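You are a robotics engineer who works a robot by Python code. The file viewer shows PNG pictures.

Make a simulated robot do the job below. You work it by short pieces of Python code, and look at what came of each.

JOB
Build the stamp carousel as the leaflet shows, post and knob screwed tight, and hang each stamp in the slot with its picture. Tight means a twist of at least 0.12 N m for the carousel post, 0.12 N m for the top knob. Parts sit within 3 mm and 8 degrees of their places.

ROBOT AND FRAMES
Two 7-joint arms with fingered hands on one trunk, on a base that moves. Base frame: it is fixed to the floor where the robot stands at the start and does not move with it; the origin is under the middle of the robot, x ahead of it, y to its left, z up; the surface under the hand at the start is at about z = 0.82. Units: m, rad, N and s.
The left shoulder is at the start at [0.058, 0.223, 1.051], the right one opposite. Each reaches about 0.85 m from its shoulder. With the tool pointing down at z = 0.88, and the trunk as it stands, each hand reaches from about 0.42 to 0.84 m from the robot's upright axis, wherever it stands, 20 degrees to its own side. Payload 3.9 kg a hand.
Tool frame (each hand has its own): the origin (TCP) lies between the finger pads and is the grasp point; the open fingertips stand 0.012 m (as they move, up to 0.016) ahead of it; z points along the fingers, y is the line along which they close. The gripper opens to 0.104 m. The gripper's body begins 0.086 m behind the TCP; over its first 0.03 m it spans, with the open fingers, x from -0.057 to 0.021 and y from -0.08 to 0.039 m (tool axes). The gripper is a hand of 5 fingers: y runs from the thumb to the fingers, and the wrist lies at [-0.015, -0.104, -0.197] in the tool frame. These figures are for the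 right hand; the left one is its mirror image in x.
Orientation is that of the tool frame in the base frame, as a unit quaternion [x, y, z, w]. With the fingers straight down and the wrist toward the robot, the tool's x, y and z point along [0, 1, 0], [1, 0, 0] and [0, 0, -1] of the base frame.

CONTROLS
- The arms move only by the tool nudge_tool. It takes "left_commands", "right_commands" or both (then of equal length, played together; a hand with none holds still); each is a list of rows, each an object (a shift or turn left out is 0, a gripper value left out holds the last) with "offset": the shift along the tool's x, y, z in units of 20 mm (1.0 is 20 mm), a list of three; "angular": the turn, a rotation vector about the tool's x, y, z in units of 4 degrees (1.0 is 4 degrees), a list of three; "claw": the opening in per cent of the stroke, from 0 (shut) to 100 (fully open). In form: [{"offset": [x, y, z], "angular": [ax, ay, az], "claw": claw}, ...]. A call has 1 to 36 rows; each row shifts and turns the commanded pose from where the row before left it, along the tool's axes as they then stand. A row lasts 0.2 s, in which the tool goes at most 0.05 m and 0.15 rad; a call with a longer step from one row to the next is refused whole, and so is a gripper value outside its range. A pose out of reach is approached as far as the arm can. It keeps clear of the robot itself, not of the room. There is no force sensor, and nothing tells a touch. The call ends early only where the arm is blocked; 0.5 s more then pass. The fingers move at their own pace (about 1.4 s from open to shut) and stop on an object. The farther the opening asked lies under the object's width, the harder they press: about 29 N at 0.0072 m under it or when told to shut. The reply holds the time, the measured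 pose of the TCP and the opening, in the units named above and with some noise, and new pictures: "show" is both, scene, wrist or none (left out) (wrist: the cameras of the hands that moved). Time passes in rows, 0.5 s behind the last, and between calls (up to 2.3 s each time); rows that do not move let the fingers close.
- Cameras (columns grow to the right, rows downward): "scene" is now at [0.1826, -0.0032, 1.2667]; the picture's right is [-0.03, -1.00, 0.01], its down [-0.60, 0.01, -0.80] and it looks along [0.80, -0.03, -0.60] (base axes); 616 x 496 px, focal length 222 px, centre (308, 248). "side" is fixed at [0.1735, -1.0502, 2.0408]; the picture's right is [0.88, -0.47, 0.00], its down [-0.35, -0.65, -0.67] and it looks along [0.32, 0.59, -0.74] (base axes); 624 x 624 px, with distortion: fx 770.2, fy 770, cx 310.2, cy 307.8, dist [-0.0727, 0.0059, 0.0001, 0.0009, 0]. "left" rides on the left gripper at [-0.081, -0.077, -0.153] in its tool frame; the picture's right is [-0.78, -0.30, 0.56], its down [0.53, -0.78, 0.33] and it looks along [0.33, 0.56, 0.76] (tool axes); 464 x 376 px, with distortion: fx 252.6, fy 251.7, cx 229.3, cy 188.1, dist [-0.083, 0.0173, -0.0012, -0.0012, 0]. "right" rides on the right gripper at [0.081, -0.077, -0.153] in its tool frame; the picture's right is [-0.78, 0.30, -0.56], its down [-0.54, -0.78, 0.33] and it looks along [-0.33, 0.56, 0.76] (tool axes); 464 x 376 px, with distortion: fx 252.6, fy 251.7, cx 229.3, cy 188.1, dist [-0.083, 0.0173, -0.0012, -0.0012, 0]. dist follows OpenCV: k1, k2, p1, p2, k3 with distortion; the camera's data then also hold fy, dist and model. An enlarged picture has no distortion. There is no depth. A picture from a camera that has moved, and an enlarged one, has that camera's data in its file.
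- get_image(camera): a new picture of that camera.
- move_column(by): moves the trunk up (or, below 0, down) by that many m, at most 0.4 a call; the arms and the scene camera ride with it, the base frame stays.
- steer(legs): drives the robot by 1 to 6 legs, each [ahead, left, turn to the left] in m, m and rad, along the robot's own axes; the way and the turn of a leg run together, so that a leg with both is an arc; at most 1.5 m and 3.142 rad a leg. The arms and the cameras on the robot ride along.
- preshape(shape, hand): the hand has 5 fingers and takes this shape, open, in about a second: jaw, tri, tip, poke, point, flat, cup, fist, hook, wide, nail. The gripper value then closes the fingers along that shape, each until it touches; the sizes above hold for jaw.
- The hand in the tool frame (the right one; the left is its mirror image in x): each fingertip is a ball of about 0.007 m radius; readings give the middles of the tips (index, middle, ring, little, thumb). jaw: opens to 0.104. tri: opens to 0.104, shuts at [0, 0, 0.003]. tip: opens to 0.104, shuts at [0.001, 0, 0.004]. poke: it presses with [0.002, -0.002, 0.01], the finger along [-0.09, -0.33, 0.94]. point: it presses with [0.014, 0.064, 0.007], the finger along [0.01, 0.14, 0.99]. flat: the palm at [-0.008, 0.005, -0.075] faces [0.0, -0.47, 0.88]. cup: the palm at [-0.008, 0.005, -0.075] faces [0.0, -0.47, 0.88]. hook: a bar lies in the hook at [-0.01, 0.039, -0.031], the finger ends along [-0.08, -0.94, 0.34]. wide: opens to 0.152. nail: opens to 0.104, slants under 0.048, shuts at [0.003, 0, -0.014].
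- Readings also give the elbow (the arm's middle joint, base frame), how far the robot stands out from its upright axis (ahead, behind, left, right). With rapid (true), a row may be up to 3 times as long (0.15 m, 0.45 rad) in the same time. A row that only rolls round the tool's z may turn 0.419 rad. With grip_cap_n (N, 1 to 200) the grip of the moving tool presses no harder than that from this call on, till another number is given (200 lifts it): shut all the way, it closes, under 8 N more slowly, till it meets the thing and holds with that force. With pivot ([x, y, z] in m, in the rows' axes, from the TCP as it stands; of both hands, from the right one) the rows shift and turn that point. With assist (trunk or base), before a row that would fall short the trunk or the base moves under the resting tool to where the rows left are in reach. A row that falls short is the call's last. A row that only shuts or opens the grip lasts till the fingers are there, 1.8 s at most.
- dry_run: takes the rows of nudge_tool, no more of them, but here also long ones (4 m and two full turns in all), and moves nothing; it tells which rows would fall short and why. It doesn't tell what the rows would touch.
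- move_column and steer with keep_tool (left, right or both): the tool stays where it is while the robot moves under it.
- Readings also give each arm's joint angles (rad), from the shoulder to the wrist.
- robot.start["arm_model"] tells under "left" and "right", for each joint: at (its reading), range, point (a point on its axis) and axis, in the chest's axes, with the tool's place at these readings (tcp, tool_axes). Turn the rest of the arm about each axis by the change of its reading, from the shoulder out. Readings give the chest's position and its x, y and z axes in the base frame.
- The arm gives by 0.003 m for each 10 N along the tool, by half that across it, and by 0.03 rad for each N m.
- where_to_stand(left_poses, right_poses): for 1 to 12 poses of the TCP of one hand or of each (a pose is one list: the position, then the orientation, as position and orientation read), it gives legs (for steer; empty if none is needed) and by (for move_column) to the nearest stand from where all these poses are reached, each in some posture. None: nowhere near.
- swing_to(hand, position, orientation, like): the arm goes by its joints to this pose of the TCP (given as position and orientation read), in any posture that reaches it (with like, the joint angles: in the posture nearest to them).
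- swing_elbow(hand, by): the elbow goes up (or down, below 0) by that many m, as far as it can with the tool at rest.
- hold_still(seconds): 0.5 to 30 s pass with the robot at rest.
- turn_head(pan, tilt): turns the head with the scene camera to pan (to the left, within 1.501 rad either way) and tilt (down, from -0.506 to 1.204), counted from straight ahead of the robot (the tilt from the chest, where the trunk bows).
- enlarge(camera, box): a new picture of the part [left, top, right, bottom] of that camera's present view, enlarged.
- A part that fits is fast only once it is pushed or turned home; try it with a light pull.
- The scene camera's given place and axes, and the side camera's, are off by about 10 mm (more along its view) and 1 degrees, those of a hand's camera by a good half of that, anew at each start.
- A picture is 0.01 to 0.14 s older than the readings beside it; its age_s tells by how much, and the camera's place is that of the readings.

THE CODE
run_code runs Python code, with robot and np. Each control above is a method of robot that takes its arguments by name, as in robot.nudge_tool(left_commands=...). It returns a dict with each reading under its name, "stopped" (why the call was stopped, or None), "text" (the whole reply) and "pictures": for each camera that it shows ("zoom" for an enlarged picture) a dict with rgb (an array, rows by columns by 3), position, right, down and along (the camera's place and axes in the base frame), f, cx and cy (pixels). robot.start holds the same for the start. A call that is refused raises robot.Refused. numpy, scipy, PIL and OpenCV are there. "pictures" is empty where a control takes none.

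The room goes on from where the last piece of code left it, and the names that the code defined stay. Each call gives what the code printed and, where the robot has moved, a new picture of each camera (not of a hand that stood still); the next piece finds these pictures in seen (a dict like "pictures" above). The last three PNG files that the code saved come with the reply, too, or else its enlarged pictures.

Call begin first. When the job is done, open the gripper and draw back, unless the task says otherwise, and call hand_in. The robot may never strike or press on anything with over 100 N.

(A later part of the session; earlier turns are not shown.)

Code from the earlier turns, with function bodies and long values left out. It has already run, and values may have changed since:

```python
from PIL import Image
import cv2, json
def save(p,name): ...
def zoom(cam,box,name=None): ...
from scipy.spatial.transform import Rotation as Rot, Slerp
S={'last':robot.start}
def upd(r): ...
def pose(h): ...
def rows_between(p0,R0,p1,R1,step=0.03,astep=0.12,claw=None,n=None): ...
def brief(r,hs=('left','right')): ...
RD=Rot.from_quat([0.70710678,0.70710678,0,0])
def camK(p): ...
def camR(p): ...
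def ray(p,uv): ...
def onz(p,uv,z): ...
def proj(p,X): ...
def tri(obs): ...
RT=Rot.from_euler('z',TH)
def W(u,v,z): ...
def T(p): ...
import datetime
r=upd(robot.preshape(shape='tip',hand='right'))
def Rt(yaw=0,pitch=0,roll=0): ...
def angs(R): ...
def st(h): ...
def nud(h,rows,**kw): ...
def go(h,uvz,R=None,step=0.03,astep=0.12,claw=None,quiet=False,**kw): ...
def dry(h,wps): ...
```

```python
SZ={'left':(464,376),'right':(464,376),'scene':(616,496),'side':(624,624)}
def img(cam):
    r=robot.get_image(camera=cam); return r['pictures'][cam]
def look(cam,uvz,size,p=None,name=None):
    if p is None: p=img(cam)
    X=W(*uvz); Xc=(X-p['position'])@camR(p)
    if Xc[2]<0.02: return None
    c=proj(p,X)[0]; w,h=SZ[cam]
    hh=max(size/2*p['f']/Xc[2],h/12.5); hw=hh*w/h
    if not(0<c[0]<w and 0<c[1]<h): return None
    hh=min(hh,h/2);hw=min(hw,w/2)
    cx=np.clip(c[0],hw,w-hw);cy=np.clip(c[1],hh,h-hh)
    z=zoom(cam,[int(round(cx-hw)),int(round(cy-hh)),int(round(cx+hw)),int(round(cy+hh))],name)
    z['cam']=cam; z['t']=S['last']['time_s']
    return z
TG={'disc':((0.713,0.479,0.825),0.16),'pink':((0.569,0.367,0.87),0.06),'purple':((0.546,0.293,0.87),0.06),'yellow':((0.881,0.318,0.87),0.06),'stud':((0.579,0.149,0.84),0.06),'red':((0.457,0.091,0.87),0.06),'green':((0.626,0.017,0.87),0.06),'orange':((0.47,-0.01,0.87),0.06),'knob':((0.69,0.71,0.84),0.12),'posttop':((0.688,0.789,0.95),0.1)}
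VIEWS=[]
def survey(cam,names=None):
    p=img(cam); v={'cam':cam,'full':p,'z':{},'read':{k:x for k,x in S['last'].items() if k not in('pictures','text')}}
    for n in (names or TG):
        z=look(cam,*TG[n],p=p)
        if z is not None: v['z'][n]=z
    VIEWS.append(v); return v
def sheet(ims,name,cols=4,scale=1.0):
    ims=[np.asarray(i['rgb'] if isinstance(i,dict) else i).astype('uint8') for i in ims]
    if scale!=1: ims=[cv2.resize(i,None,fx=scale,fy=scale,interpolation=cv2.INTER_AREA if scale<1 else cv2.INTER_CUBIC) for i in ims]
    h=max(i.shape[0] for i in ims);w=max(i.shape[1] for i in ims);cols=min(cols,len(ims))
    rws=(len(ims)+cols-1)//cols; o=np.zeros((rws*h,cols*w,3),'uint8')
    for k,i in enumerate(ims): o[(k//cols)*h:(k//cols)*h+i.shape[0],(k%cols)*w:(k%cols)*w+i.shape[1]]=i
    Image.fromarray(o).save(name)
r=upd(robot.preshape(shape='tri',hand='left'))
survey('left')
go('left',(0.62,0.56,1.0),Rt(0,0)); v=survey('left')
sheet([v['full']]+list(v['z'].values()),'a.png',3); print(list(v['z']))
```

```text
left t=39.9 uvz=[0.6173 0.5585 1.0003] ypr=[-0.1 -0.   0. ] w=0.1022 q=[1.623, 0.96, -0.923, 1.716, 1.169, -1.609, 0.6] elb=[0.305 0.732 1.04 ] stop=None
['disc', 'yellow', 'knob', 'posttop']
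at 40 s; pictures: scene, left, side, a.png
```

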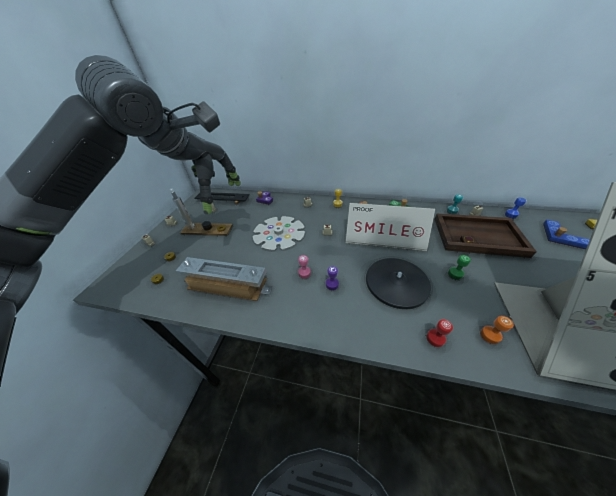

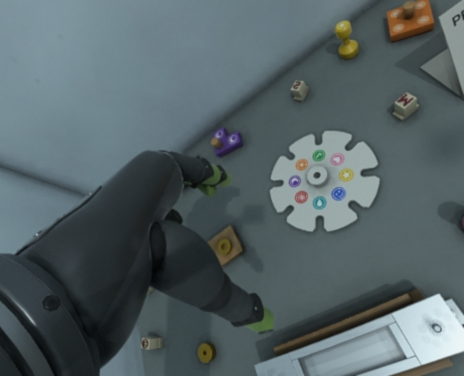

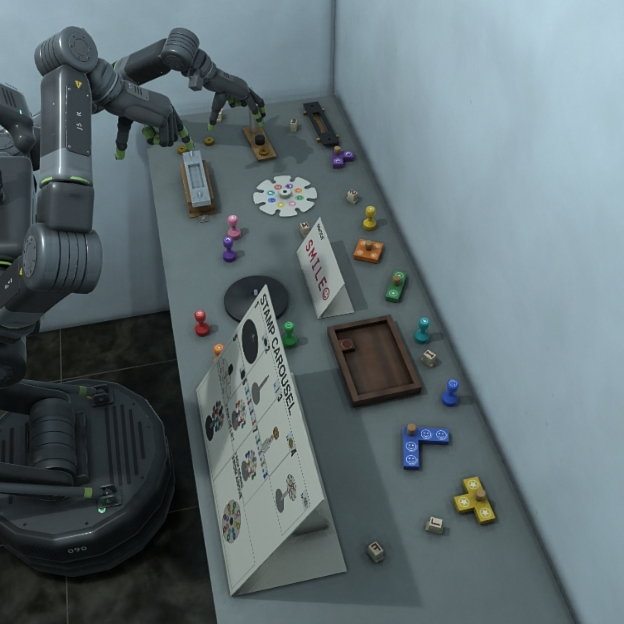

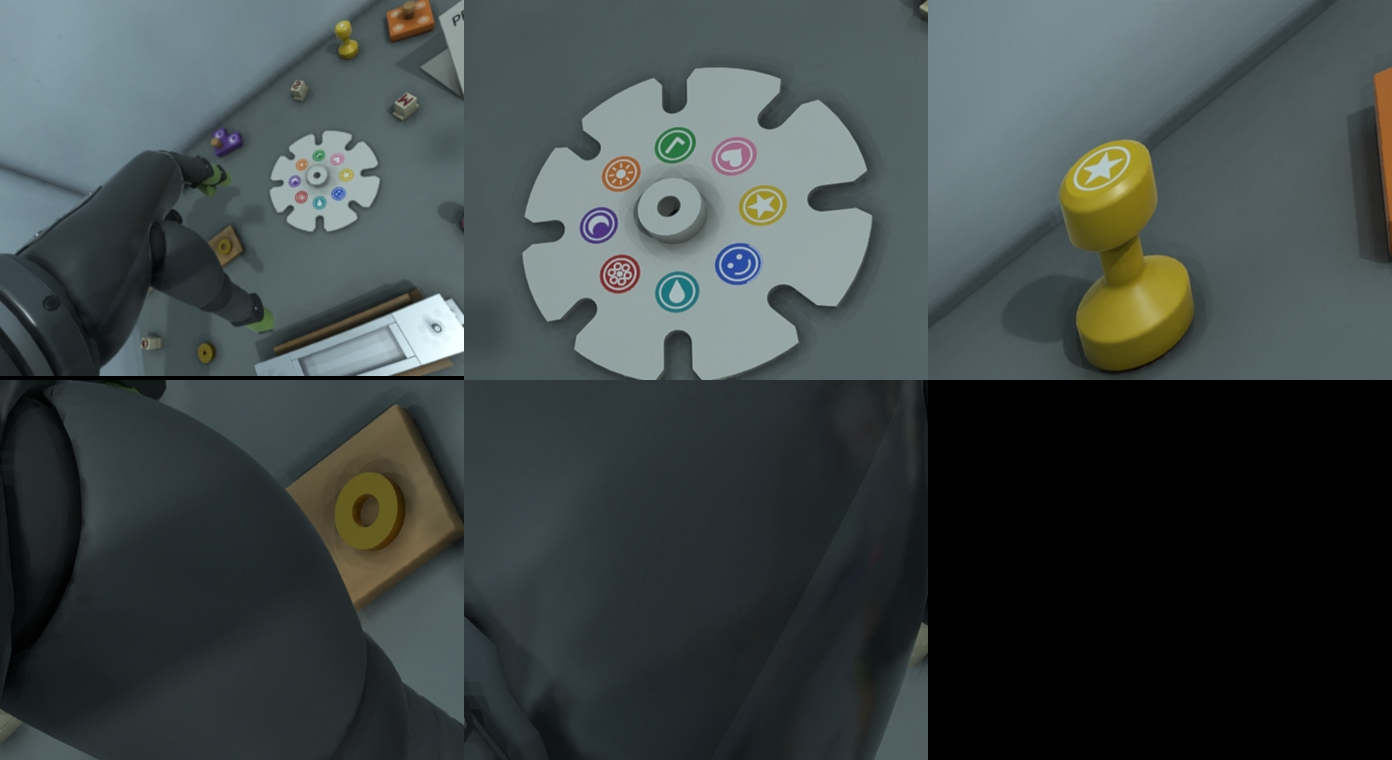

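```python
def relpose(c,a,b,z,yaw):
    d=Rot.from_euler('z',yaw,degrees=True).apply([a,b,0]); return (c[0]-d[0],c[1]-d[1],z)
c=(0.713,0.479)
plan=[(0.06,-0.06,0.96,30,0,0),(0.10,-0.05,1.0,60,0,0),(0.16,-0.03,0.98,30,20,0),(0.15,-0.04,0.98,0,20,0),(0.06,-0.03,0.96,-30,0,0),(0.10,0.0,1.0,-50,10,0),(0.12,0.02,1.02,0,0,0),(0.10,-0.08,1.02,0,5,-18),(0.12,0.04,1.0,10,5,18)]
for a,b,z,yaw,pit,rol in plan:
    r=go('left',relpose(c,a,b,z,yaw),Rt(yaw,pit,rol))
    if r['stopped']: break
    survey('left',['disc','pink','purple','yellow','stud','knob'])
sheet([v['full'] for v in VIEWS],'a.png',4,0.75)
```

```text
left t=41.9 uvz=[0.6319 0.5028 0.9601] ypr=[29.9 -0.4 -0.2] w=0.1022 q=[1.63, 0.738, -1.07, 1.724, 0.881, -1.859, 1.232] elb=[0.359 0.679 1.031] stop=None
left t=43.4 uvz=[0.6195 0.4177 0.9967] ypr=[60.2  0.5 -0. ] w=0.1022 q=[2.058, 0.428, -1.587, 1.501, 1.25, -2.014, 1.957] elb=[0.395 0.586 1.151] stop=None
left t=45.0 uvz=[0.5602 0.4249 0.9839] ypr=[30.  20.1 -0.2] w=0.1022 q=[2.327, 0.611, -1.923, 2.161, 1.058, -1.724, 1.977] elb=[0.341 0.643 1.201] stop=None
left t=46.5 uvz=[0.5625 0.5184 0.9797] ypr=[ 0.2 19.8 -0.4] w=0.1022 q=[2.423, 1.227, -2.021, 2.25, 0.97, -1.082, 1.199] elb=[0.208 0.774 1.121] stop=None
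left t=48.1 uvz=[0.6775 0.5359 0.9594] ypr=[-30.1   0.1   0.2] w=0.1022 q=[2.182, 0.874, -1.939, 1.367, 1.906, -0.965, -0.106] elb=[0.314 0.708 1.141] stop=None
left t=49.5 uvz=[0.6462 0.5544 1.0021] ypr=[-49.9  10.   -0. ] w=0.1022 q=[2.103, 1.018, -1.723, 1.333, 2.176, -1.082, -0.635] elb=[0.28  0.737 1.117] stop=None
left t=51.4 uvz=[0.5938 0.4607 1.0182] ypr=[0.5 0.2 0.3] w=0.1022 q=[2.506, 0.812, -2.044, 1.827, 1.55, -1.176, 1.0] elb=[0.281 0.695 1.207] stop=None
left t=52.8 uvz=[0.6115 0.5587 1.0207] ypr=[ -0.6   4.9 -18.2] w=0.1022 q=[2.436, 1.166, -1.991, 1.712, 1.738, -0.974, 0.621] elb=[0.224 0.762 1.131] stop=None
left t=54.6 uvz=[0.6033 0.4205 1.0001] ypr=[10.2  4.9 18.3] w=0.1022 q=[2.492, 0.468, -2.108, 1.798, 1.396, -1.415, 1.312] elb=[0.331 0.606 1.246] stop=None
at 55 s; pictures: scene, left, side, a.png
```

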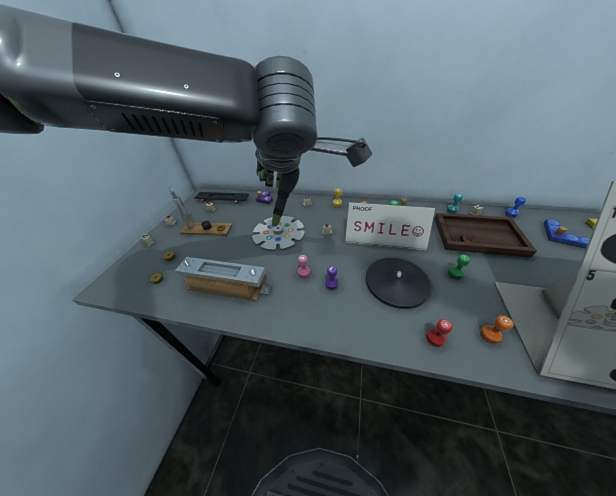

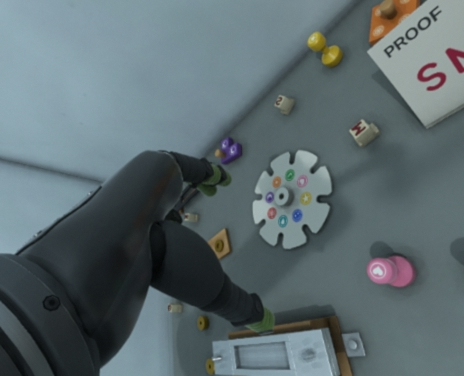

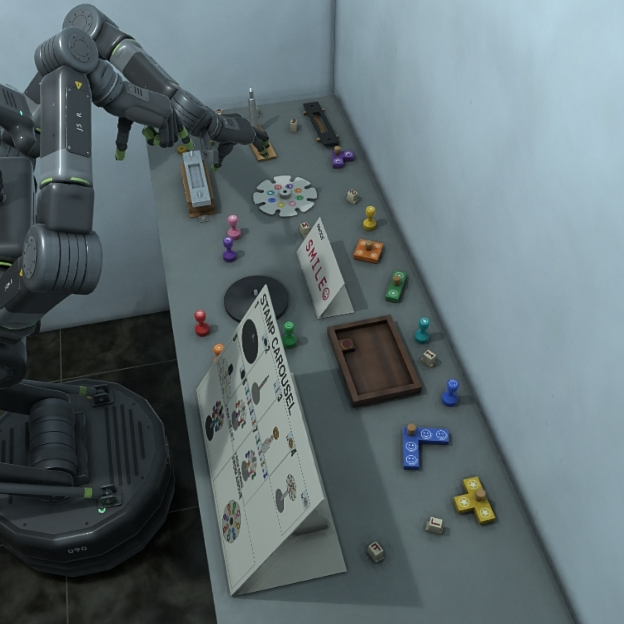

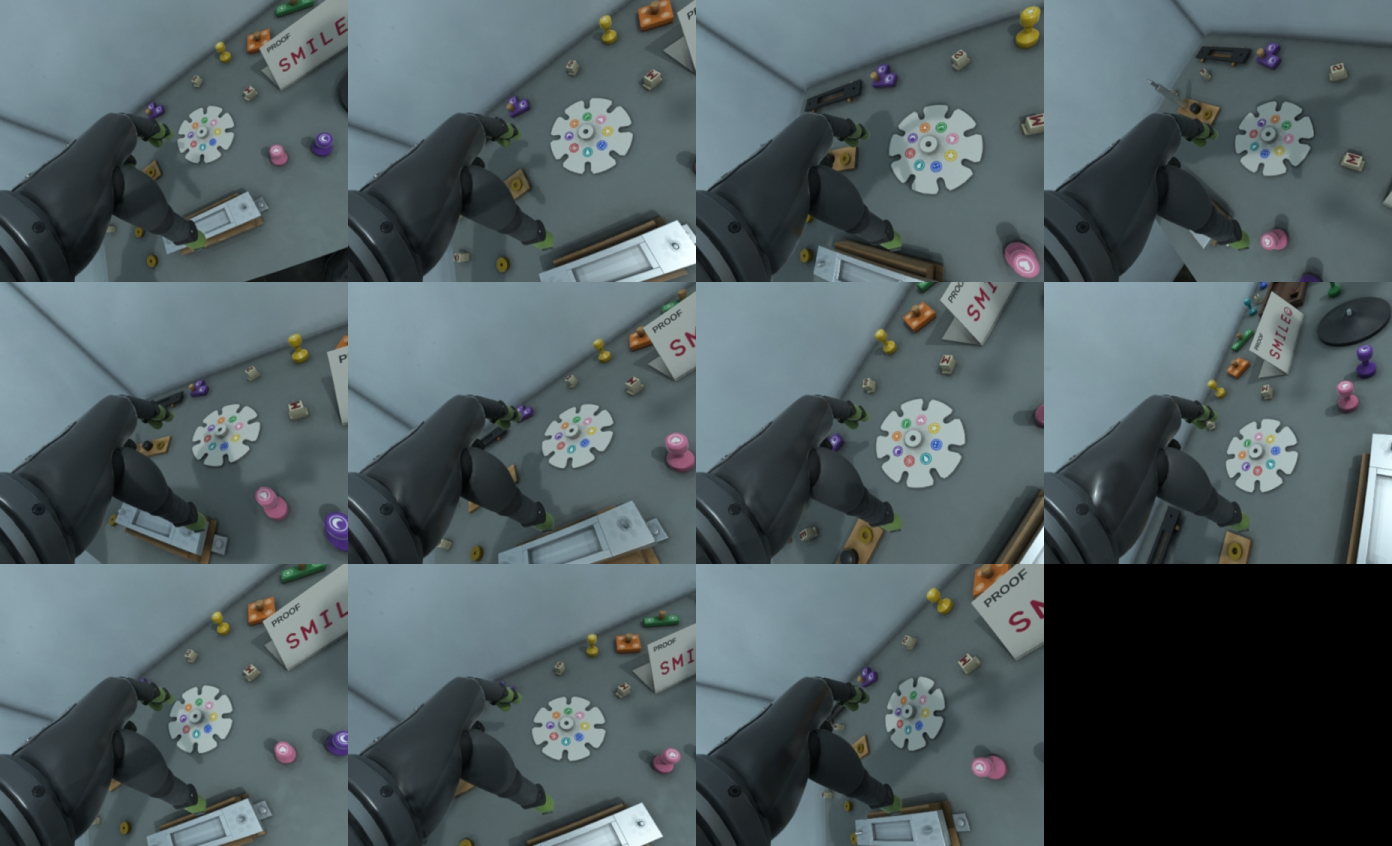

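```python
from scipy.optimize import least_squares
HUES={'red':0,'orange':12,'yellow':24,'green':70,'teal':93,'blue':113,'purple':132,'pink':166}
def icons(z,minA=60):
    rgb=np.asarray(z['rgb']).astype('uint8'); hsv=cv2.cvtColor(rgb,cv2.COLOR_RGB2HSV)
    ch=rgb.max(2).astype(int)-rgb.min(2)
    m=(cv2.GaussianBlur(ch.astype('float32'),(0,0),0.7)>26).astype('uint8')
    cs,_=cv2.findContours(m,cv2.RETR_EXTERNAL,cv2.CHAIN_APPROX_NONE); out={}
    for c in cs:
        c=cv2.convexHull(c); A=cv2.contourArea(c)
        if A<minA or len(c)<8: continue
        e=cv2.fitEllipse(c)
        if abs(np.pi*e[1][0]*e[1][1]/4/A-1)>0.06: continue
        k=np.zeros_like(m);cv2.drawContours(k,[c],-1,1,-1)
        hh=hsv[...,0][(k>0)&(ch>30)]
        if len(hh)<10: continue
        a=np.angle(np.exp(1j*hh*np.pi/90).mean())*90/np.pi
        n=min(HUES,key=lambda n:abs((HUES[n]-a+90)%180-90))
        M=cv2.moments(c)
        out.setdefault(n,[]).append((np.array([M['m10']/A,M['m01']/A]),A))
    return out
def ring(z):
    rgb=np.asarray(z['rgb']).astype('uint8'); mn=rgb.min(2).astype('float32'); mn=cv2.GaussianBlur(mn,(0,0),0.7)
    best=None
    for th in np.linspace(np.percentile(mn,99.8)-45,np.percentile(mn,99.8)-20,4):
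        cs,hi=cv2.findContours((mn>th).astype('uint8'),cv2.RETR_CCOMP,cv2.CHAIN_APPROX_NONE)
        if hi is None: continue
        for c,h in zip(cs,hi[0]):
            if h[3]!=-1 or h[2]==-1 or len(c)<40: continue
            A=cv2.contourArea(c); e=cv2.fitEllipse(c)
            if A<300 or abs(np.pi*e[1][0]*e[1][1]/4/A-1)>0.02: continue
            if best is None or A>best[1]: best=(np.array(e[0]),A)
    return None if best is None else best[0]
def collect(views):
    obs=[]
    for i,v in enumerate(views):
        if 'disc' in v['z']:
            z=v['z']['disc']
            for n,l in icons(z).items():
                l=[x for x in l if np.linalg.norm(T(onz(z,x[0],0.825))[:2]-[0.713,0.479])<0.06]
                if len(l)==1: obs.append((i,z,'i_'+n,l[0][0]))
        for n in ['pink','purple','yellow','red','green','orange','teal','blue']:
            if n in v['z']:
                c=ring(v['z'][n])
                if c is not None: obs.append((i,v['z'][n],'s_'+n,c))
    return obs
OBS=collect(VIEWS)
for n in sorted(set(o[2] for o in OBS)):
    oo=[(o[1],o[3]) for o in OBS if o[2]==n]
    if len(oo)>1:
        X,e=tri(oo);print(n,T(X),e)
```

```text
i_blue [0.6767 0.4779 0.8158] [0.0012, 0.0017, 0.002, 0.0028, 0.0009, 0.0023, 0.0021, 0.0046, 0.001, 0.0029]
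i_green [0.743  0.4712 0.817 ] [0.001, 0.0013, 0.0024, 0.0034, 0.0016, 0.0018, 0.0023, 0.0045, 0.0004, 0.0028, 0.0036]
i_orange [0.7457 0.4989 0.8173] [0.0009, 0.0014, 0.0024, 0.0033, 0.0017, 0.0018, 0.0022, 0.0044, 0.0004, 0.0028, 0.0035]
i_pink [0.7214 0.4535 0.8168] [0.0011, 0.0014, 0.0023, 0.0035, 0.0015, 0.0019, 0.0022, 0.0046, 0.0005, 0.0028, 0.0036]
i_purple [0.729  0.5205 0.8162] [0.001, 0.0016, 0.0021, 0.0026, 0.0012, 0.0022, 0.0021, 0.0043, 0.0009, 0.0029]
i_red [0.7001 0.5232 0.8179] [0.0011, 0.0015, 0.0023, 0.0032, 0.0017, 0.0017, 0.0022, 0.0045, 0.0004, 0.0027, 0.0033]
i_teal [0.6786 0.5056 0.8177] [0.0012, 0.0015, 0.0021, 0.0032, 0.0016, 0.0017, 0.0023, 0.0046, 0.0004, 0.0028, 0.0033]
i_yellow [0.6936 0.4563 0.817 ] [0.0012, 0.0015, 0.0022, 0.0035, 0.0015, 0.0019, 0.0023, 0.0047, 0.0004, 0.0028, 0.0035]
s_pink [0.5686 0.3763 0.8696] [0.0022, 0.0012, 0.0037, 0.0014, 0.0023, 0.0055, 0.0009, 0.002, 0.0034]
s_purple [0.55   0.3031 0.86  ] [0.0031, 0.0031]
s_yellow [0.831  0.3435 0.8987] [0.0073, 0.0117, 0.0071, 0.0175, 0.0238, 0.0079, 0.0521, 0.0125]
at 55 s; pictures: none, as the robot has not moved
```

```python
CAL={k:np.zeros(6) for k in SZ}
def cor(p,cam=None,c=None):
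    if p.get('cor'): return p
    cam=cam or p['cam']; c=CAL[cam] if c is None else c
    R=camR(p); R2=R@Rot.from_rotvec(c[:3]).as_matrix()
    q=dict(p); q['position']=np.array(p['position'])+R@c[3:6]; q['right'],q['down'],q['along']=R2.T; q['cor']=True; q['cam']=cam
    return q
def BA(OBS,VIEWS,cams,fixed={},sv=(0.0015,0.0004),verbose=True):
    names=sorted(n for n in set(o[2] for o in OBS) if sum(o[2]==n for o in OBS)>1 or n in fixed)
    OBS=[o for o in OBS if o[2] in names]
    free=[n for n in names if n not in fixed]
    vi=sorted(set(o[0] for o in OBS))
    X0=[tri([(o[1],o[3]) for o in OBS if o[2]==n])[0] for n in free]
    x0=np.concatenate([np.concatenate([CAL[c] for c in cams]),np.ravel(X0),np.zeros(6*len(vi))])
    nc=6*len(cams);npt=3*len(free)
    oR=np.array([camR(o[1]) for o in OBS]);oP=np.array([o[1]['position'] for o in OBS])
    oN=np.array([[(o[3][0]-o[1]['cx'])/o[1]['f'],(o[3][1]-o[1]['cy'])/o[1]['f']] for o in OBS])
    oV=np.array([vi.index(o[0]) for o in OBS])
    def un(x):
        C={**CAL,**{c:x[6*i:6*i+6] for i,c in enumerate(cams)}}
        X={**fixed,**{n:x[nc+3*i:nc+3*i+3] for i,n in enumerate(free)}}
        return C,X,x[nc+npt:].reshape(-1,6)
    def f(x):
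        C,X,V=un(x)
        c=np.array([C[VIEWS[o[0]]['cam']] for o in OBS])+V[oV]
        XX=np.array([X[o[2]] for o in OBS])
        Xc=np.einsum('nji,nj->ni',oR,XX-oP)-c[:,3:]
        Xc=Rot.from_rotvec(-c[:,:3]).apply(Xc)
        e=(Xc[:,:2]/Xc[:,2:]-oN)/0.0006
        pr=[np.concatenate([C[c][:3]/0.015,C[c][3:]/0.01]) for c in cams]
        return np.concatenate([e.ravel(),(V[:,:3]/sv[0]).ravel(),(V[:,3:]/sv[1]).ravel()]+pr)
    s=least_squares(f,x0,loss='soft_l1',f_scale=1.5,x_scale=0.001)
    C,X,V=un(s.x); e=f(s.x)[:2*len(OBS)].reshape(-1,2)
    sd_=np.sqrt(np.diag(np.linalg.pinv(s.jac.T@s.jac)))
    if verbose:
        for i,c in enumerate(cams): print(c,C[c],'+-',sd_[6*i:6*i+6])
        print('median err',np.median(np.abs(e)),'view rms',V.std(0))
        print('outliers',[(o[0],o[2],ee.round(1).tolist()) for o,ee in zip(OBS,e) if np.abs(ee).max()>4])
        for n in free: print(n,T(X[n]))
    return C,X,V,[o for o,ee in zip(OBS,e) if np.abs(ee).max()<=4]
C,X,V,good=BA(OBS,VIEWS,['left'],verbose=False)
C,X,V,good=BA(good,VIEWS,['left'])
print(V*1000)
```

```text
left [-0.0029  0.0007 -0.0107 -0.0059 -0.0085 -0.0113] +- [0.0026 0.0022 0.0026 0.001  0.001  0.0017]
median err 0.13132321665070928 view rms [0.0014 0.0006 0.0005 0.0002 0.0002 0.0006]
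outliers []
i_blue [0.6792 0.475  0.8265]
i_green [0.7472 0.4686 0.8265]
i_orange [0.7498 0.4969 0.8266]
i_pink [0.7255 0.4505 0.8264]
i_purple [0.7316 0.5186 0.8267]
i_red [0.7034 0.5212 0.8267]
i_teal [0.6817 0.5031 0.8266]
i_yellow [0.6972 0.4531 0.8265]
s_pink [0.571  0.3713 0.8794]
s_purple [0.5496 0.3003 0.8787]
s_yellow [0.8865 0.3322 0.8796]
[[-0.3862  0.0834 -0.1829 -0.0592 -0.0822  0.5314]
 [-0.3488 -0.8008  0.4338 -0.148   0.1224  0.1191]
 [-1.378  -0.7902 -0.1105 -0.3015  0.3652 -0.5868]
 [-2.9509  0.612  -0.0607  0.5118  0.287   0.4546]
 [ 2.3442 -0.3225 -0.1175 -0.1794 -0.6089  0.4856]
 [ 0.769   1.0843 -0.7277  0.2223 -0.1437  0.0295]
 [-1.2744 -0.2036  0.6036 -0.1001  0.0559  0.595 ]
 [ 0.5767  0.4666  0.0514 -0.0063 -0.0752 -1.1661]
 [ 0.2849  0.4565 -0.8602  0.1688 -0.0383 -0.6692]
 [ 0.5784 -0.9169  1.1549 -0.177   0.1139  0.1544]
 [ 1.1407  0.3267 -0.2192  0.1544 -0.1104 -0.7587]]
at 55 s; pictures: none, as the robot has not moved
```

```python
CAL['left']=C['left']; FIX={n:X[n] for n in X}
TG['posttop']=((0.688,0.795,0.95),0.09); TG['postbot']=((0.688,0.795,0.86),0.09); TG['knob']=((0.69,0.715,0.84),0.1)
go('left',(0.56,0.60,1.04),Rt(60,15)); v=survey('left',['knob','posttop','postbot','disc']); va=v
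sheet([v['full']]+list(v['z'].values()),'a.png',3); print(list(v['z']))
```

```text
left t=56.8 uvz=[0.5612 0.5962 1.0374] ypr=[60.3 14.5  0.1] w=0.1022 q=[2.625, 0.801, -2.204, 1.913, 1.288, -1.773, 1.887] elb=[0.268 0.692 1.227] stop=None
['knob', 'posttop', 'postbot']
at 57 s; pictures: scene, left, side, a.png
```

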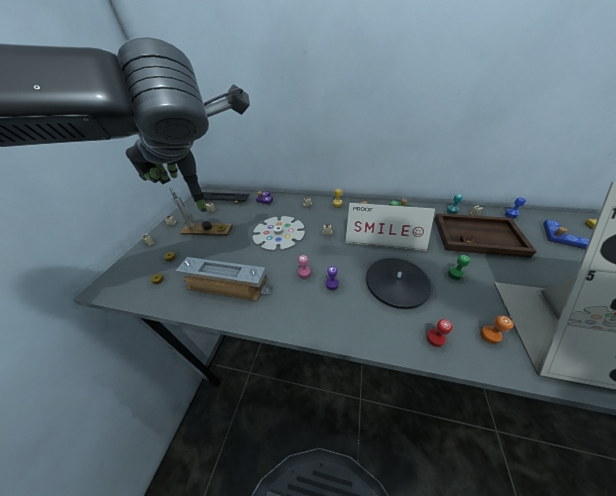

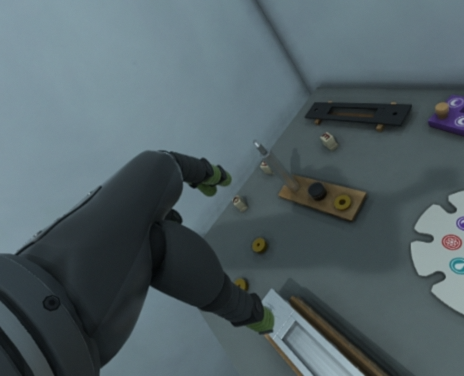

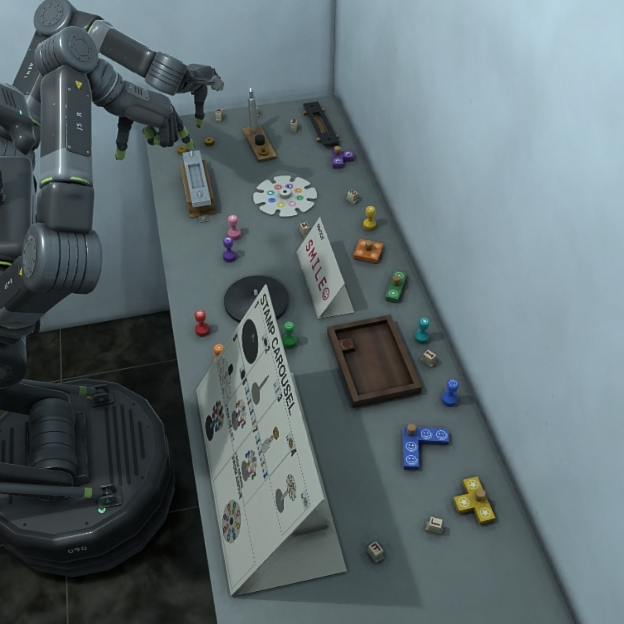

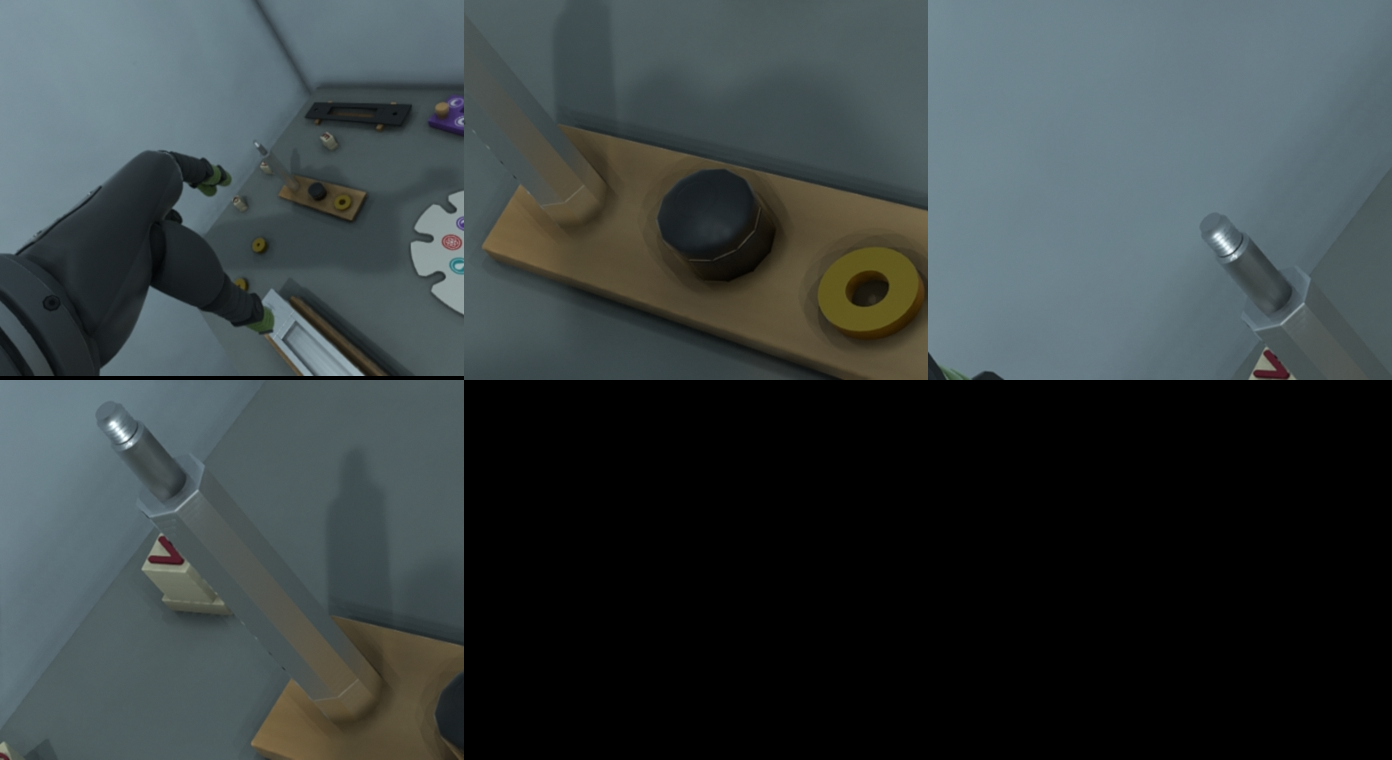

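```python
TG['posttop']=((0.685,0.78,0.935),0.06); TG['postbot']=((0.685,0.78,0.85),0.06); TG['knob']=((0.69,0.725,0.84),0.06);TG['washer']=((0.69,0.675,0.835),0.06)
go('left',(0.58,0.72,1.0),Rt(35,15)); vb=survey('left',['knob','posttop','postbot','washer'])
go('left',(0.66,0.66,1.0),Rt(70,10)); vc=survey('left',['knob','posttop','postbot','washer'])
sheet(list(vb['z'].values())+list(vc['z'].values()),'a.png',4); print(list(vb['z']),list(vc['z']))
```

```text
left t=58.4 uvz=[0.5815 0.7203 1.0024] ypr=[34.7 15.5 -0.2] w=0.1022 q=[2.501, 1.321, -2.075, 1.899, 0.977, -1.351, 1.176] elb=[0.181 0.783 1.113] stop=None
left t=60.1 uvz=[0.6625 0.6607 0.9978] ypr=[70.1  9.6  0.4] w=0.1022 q=[2.285, 0.726, -2.051, 1.367, 1.173, -1.703, 1.703] elb=[0.328 0.674 1.173] stop=None
['knob', 'posttop', 'postbot', 'washer'] ['knob', 'posttop', 'postbot', 'washer']
at 60 s; pictures: scene, left, side, a.png
```

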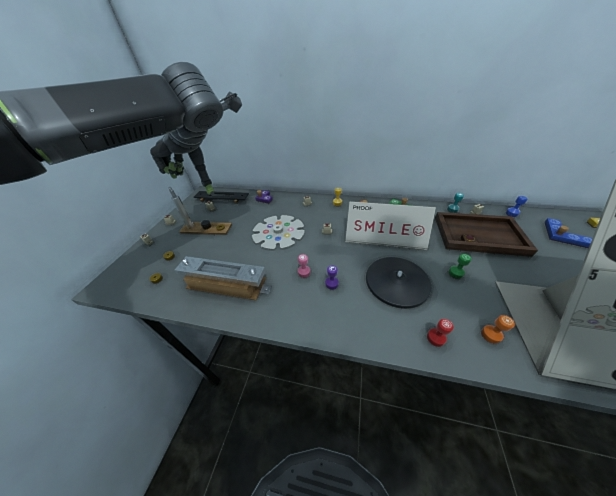

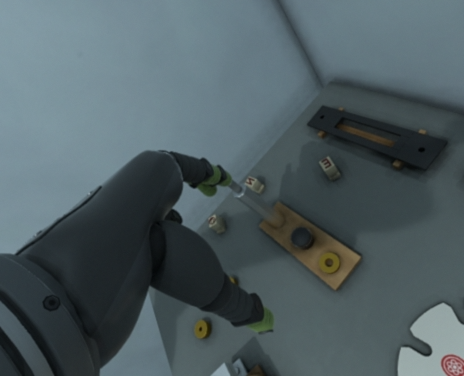

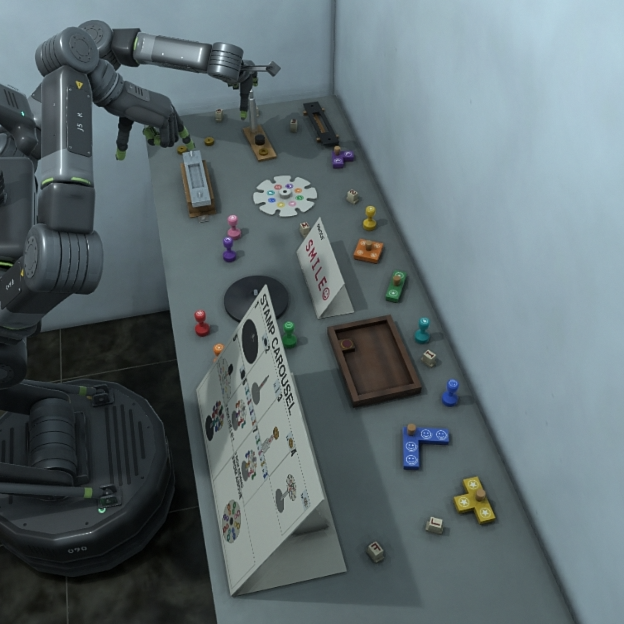

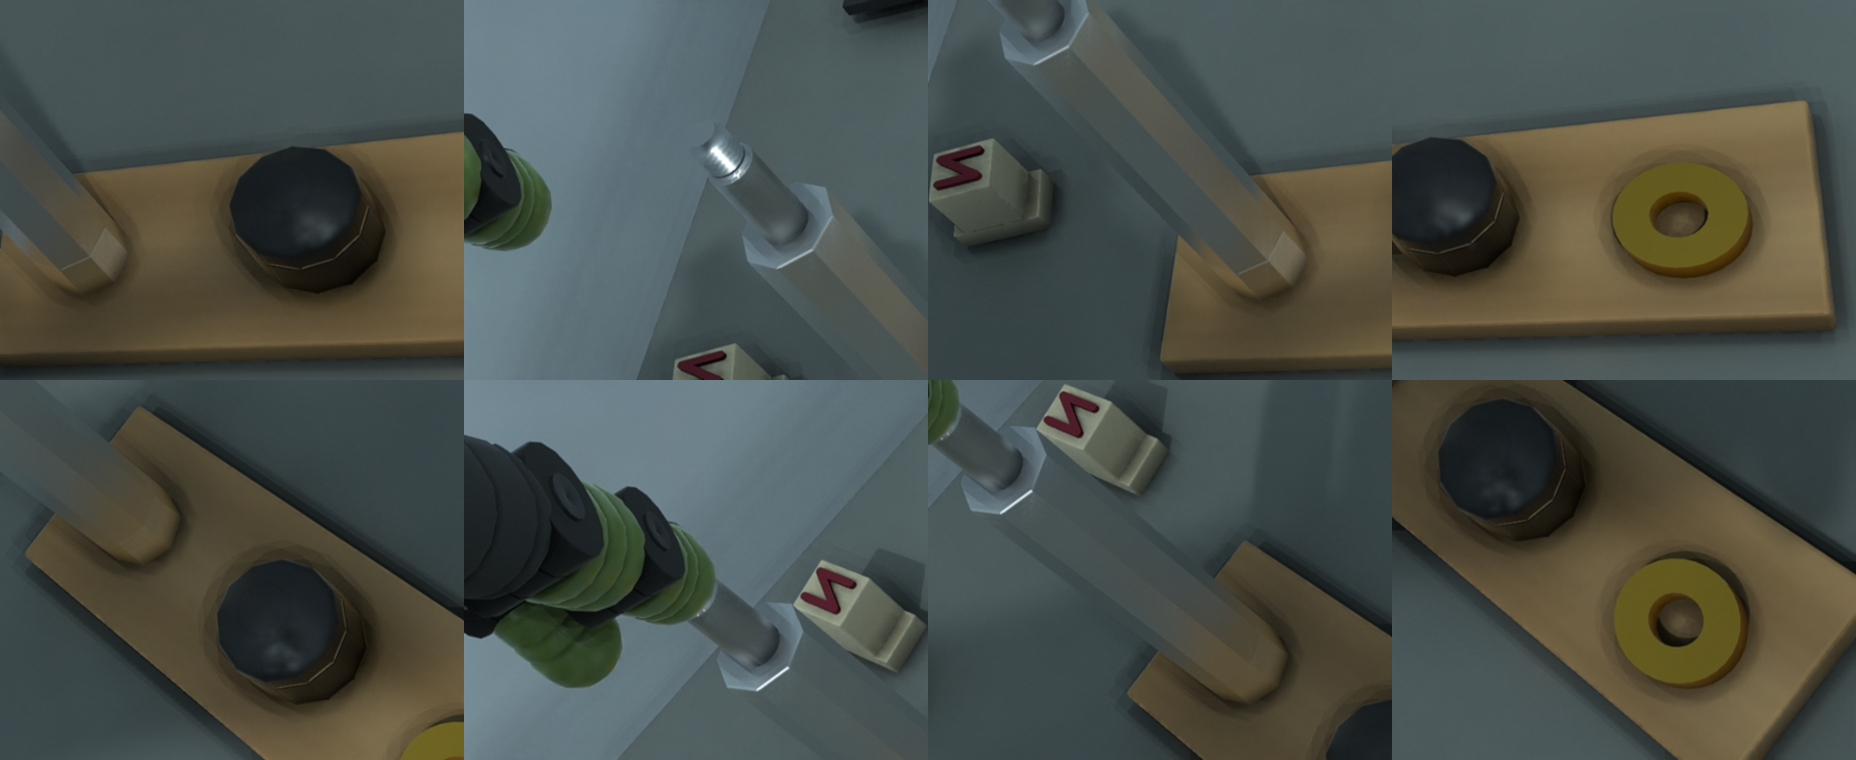

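```python
def triT(obs):
    X,e=tri([(cor(p),uv) for p,uv in obs]); return T(X),e
def onzT(p,uv,z): return T(onz(cor(p),uv,z))
def projT(p,P): return proj(cor(p),RT.apply(np.atleast_2d(P)))
print('washer',triT([(vb['z']['washer'],(288,214)),(vc['z']['washer'],(288,243)),(va['z']['knob'],(404,289))]))
print('knob',triT([(vb['z']['knob'],(296,200)),(vc['z']['knob'],(277,237)),(va['z']['knob'],(243,211))]))
print('shoulder',triT([(vb['z']['posttop'],(321,226)),(vc['z']['posttop'],(297,266)),(va['z']['posttop'],(348,297))]))
print('tip',triT([(vb['z']['posttop'],(245,137)),(va['z']['posttop'],(286,223))]))
print('board corner',triT([(vb['z']['postbot'],(233,359)),(vc['z']['postbot'],(199,311)),(va['z']['knob'],(19,245))]))
def circ(c,r,n=48,a0=0,R=None):
    a=np.radians(a0)+np.arange(n)*2*np.pi/n
    P=np.c_[r*np.cos(a),r*np.sin(a),0*a]
    if R is not None: P=R.apply(P)
    return np.array(c)+P
def over(p,curves,s=2,gain=1.0,col=(255,0,0)):
    im=np.clip(np.asarray(p['rgb']).astype('float32')*gain,0,255).astype('uint8')
    im=cv2.resize(im,None,fx=s,fy=s,interpolation=cv2.INTER_CUBIC)
    for c in curves:
        q=(projT(p,c)+0.5)*s-0.5
        if len(q)==1: cv2.drawMarker(im,tuple(int(round(x)) for x in q[0]),col,cv2.MARKER_CROSS,9,1)
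        else: cv2.polylines(im,[np.round(q*16).astype('int32')],True,col,1,cv2.LINE_AA,4)
    return im
sheet([over(vb['z']['posttop'],[],2,1.3),over(vc['z']['posttop'],[],2,1.3)],'a.png',2)
```

```text
washer (array([0.6936, 0.663 , 0.8341]), [0.0004, 0.0006, 0.0009])
knob (array([0.6929, 0.7104, 0.8455]), [0.0008, 0.0009, 0.0008])
shoulder (array([0.6856, 0.7652, 0.9337]), [0.0005, 0.0004, 0.0004])
tip (array([0.6841, 0.7614, 0.9658]), [0.0004, 0.0004])
board corner (array([0.6581, 0.7866, 0.8284]), [0.0007, 0.0008, 0.0004])
at 60 s; pictures: a.png
```

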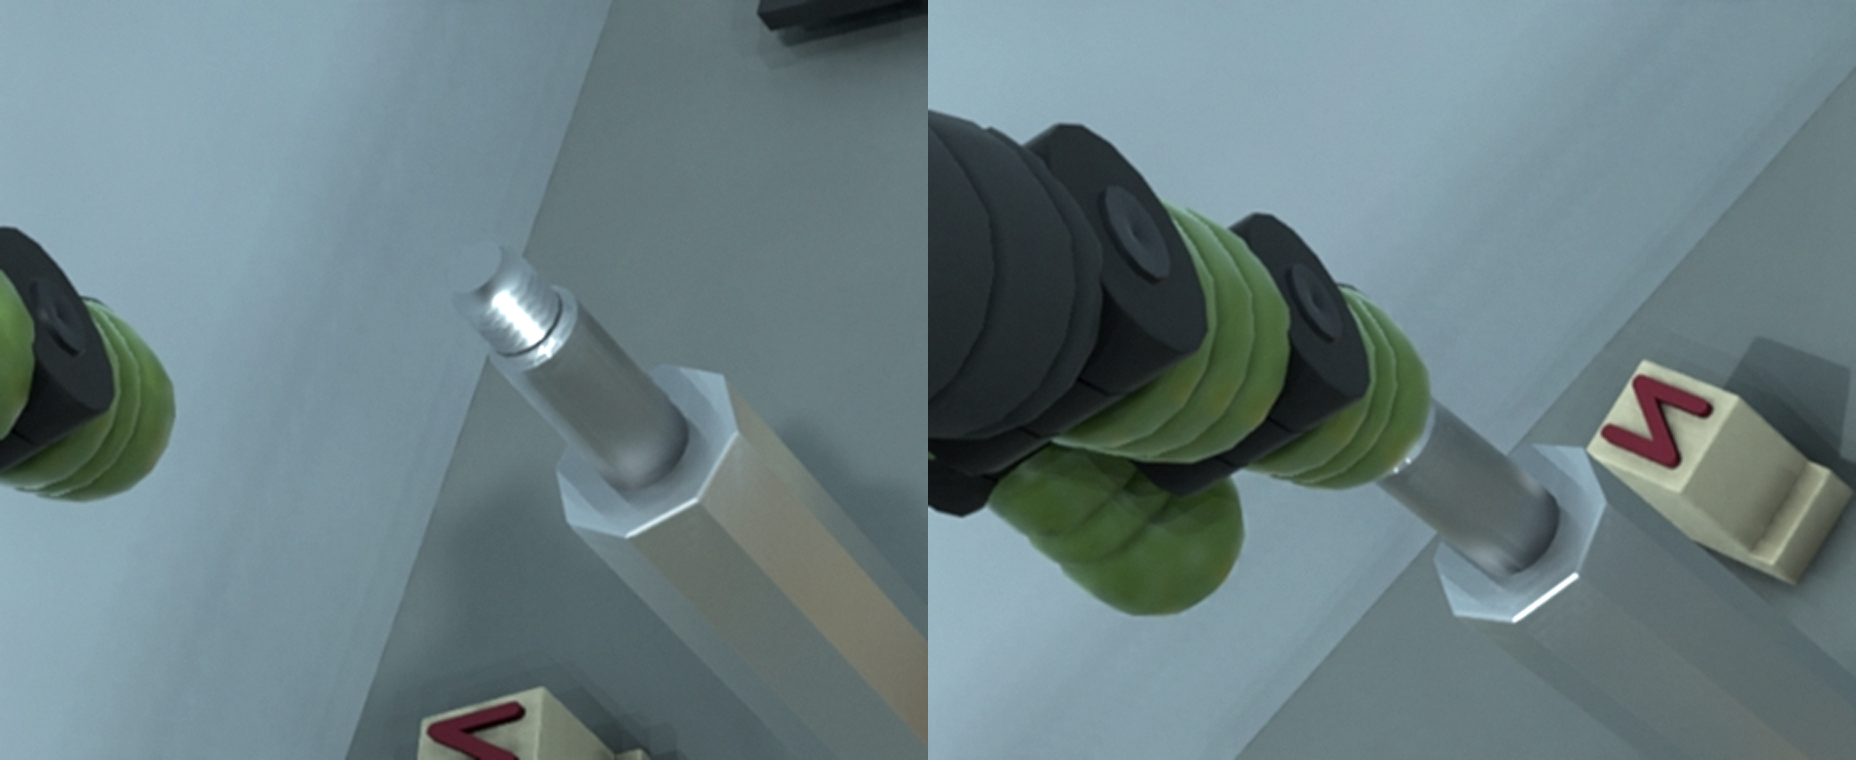

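```python
cb=np.array([(556,470),(567,521),(627,538),(697,499),(738,434),(724,376),(662,365)])/2-0.25
cc=np.array([(506,560),(526,614),(586,622),(650,574),(678,504),(657,448)])/2-0.25
for z,cs in [(vb['z']['posttop'],cb),(vc['z']['posttop'],cc)]:
    P=np.array([onzT(z,q,0.9337) for q in cs])
    A=np.c_[2*P[:,:2],np.ones(len(P))];s=np.linalg.lstsq(A,(P[:,:2]**2).sum(1),rcond=None)[0]
    print(s[:2],np.sqrt(s[2]+s[0]**2+s[1]**2),np.degrees(np.arctan2(P[:,1]-s[1],P[:,0]-s[0])).round(0))
pc=np.array([0.6856,0.7652])
mod=[circ([*pc,0.9337],0.0097,8,0),circ([*pc,0.8284],0.0097,8,0),circ([*pc,0.9337],0.005),circ([*pc,0.955],0.005),circ([*pc,0.963],0.004),circ([0.6936,0.663,0.8341],0.014),circ([0.6936,0.663,0.8341],0.0055),circ([0.6936,0.663,0.8284],0.014),circ([0.6929,0.7104,0.8455],0.013),circ([0.6929,0.7104,0.8284],0.013)]
sheet([over(vb['z'][k],mod,1.5,1.3) for k in ['posttop','postbot','washer']]+[over(va['z']['postbot'],mod,1.5,1.3)]+[over(vc['z'][k],mod,1.5,1.3) for k in ['postbot','washer']],'a.png',3)
```

```text
[0.6858 0.7643] 0.010452531530860393 [  99.  140. -173. -128.  -85.  -39.    8.]
[0.6857 0.7662] 0.010571489407756166 [ 143. -174. -128.  -83.  -40.    5.]
at 60 s; pictures: none, as the robot has not moved
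```

View /workdir/runs/start0/a.png

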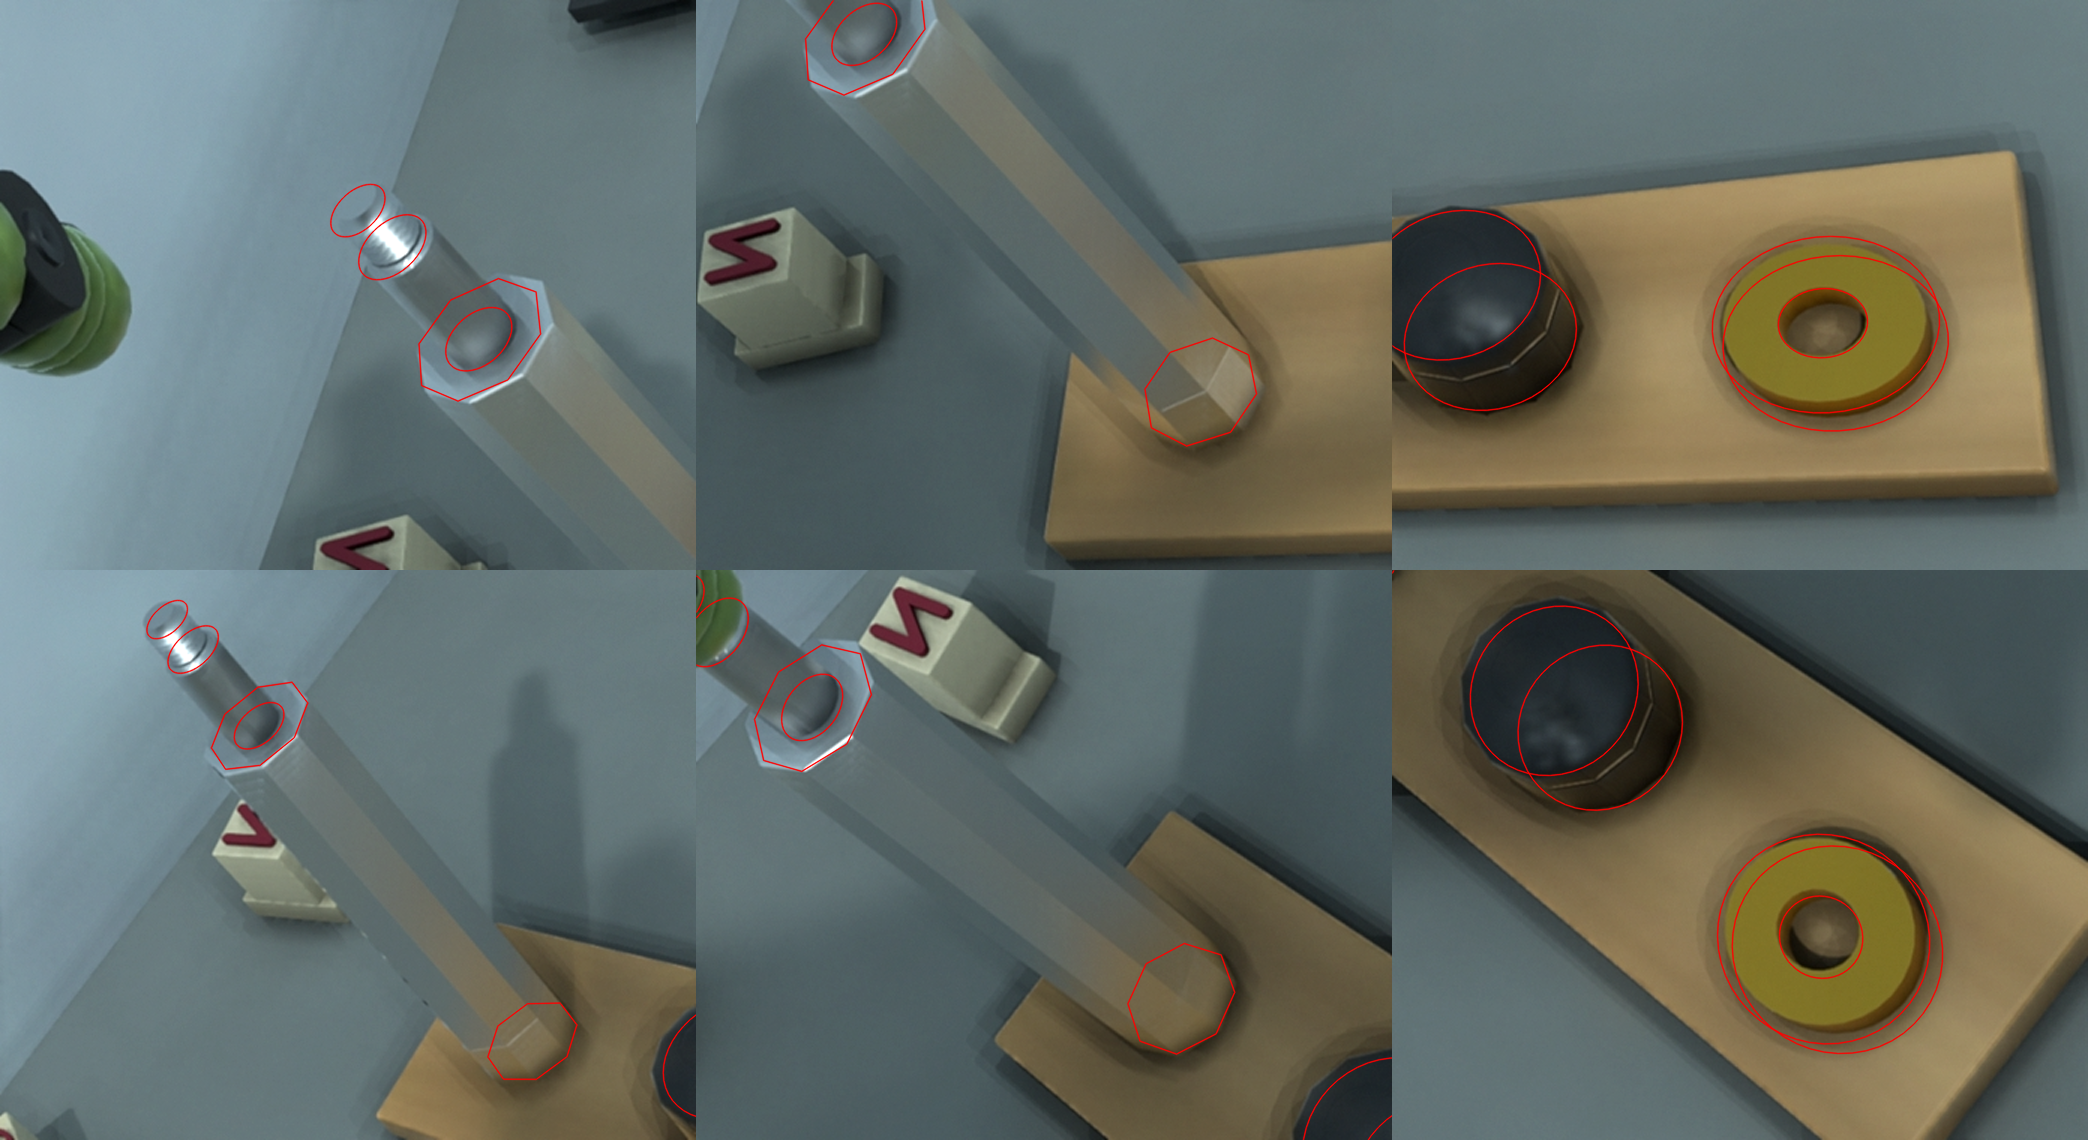

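```python
POST=np.array([0.6857,0.7652]);WASH=np.array([0.6936,0.663]);KNOB=np.array([0.6929,0.7104])
go('left',(0.55,0.62,1.06),Rt(30,10))
for n in ['pink','purple','yellow']: TG[n]=(tuple(T(FIX['s_'+n])),0.05)
TG['stud']=((0.58,0.155,0.84),0.05)
TG['red']=((0.458,0.098,0.879),0.06);TG['green']=((0.628,0.024,0.879),0.06);TG['orange']=((0.475,-0.005,0.879),0.06);TG['teal']=((0.892,-0.028,0.879),0.06);TG['blue']=((0.90,-0.19,0.879),0.06)
TG['base']=((0.58,0.155,0.83),0.17)
NM=['disc','pink','purple','yellow','stud','red','green','orange','teal','blue','base']
n0=len(VIEWS)
survey('right',NM)
go('right',(0.47,0.16,1.08),Rt(0,5)); survey('right',NM)
go('right',(0.50,0.20,1.0),Rt(30,10)); survey('right',NM)
sheet([v['full'] for v in VIEWS[n0:]],'a.png',4,1)
```

```text
left t=61.9 uvz=[0.5473 0.6205 1.0603] ypr=[29.7 10.6 -0. ] w=0.1022 q=[2.592, 1.169, -1.95, 1.998, 1.23, -1.567, 1.234] elb=[0.204 0.762 1.154] stop=None
right t=63.7 uvz=[0.469  0.1612 1.0815] ypr=[ 0.1  4.7 -0. ] w=0.0989 q=[2.436, 0.634, -1.51, 2.107, 1.566, -1.621, 1.477] elb=[ 0.323 -0.155  1.228] stop=None
right t=65.7 uvz=[0.5017 0.1996 1.0004] ypr=[30.1 10.1 -0.1] w=0.0989 q=[2.162, 0.738, -1.559, 2.204, 1.286, -1.178, 1.091] elb=[ 0.345 -0.181  1.154] stop=None
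at 66 s; pictures: scene, right, left, side, a.png
```

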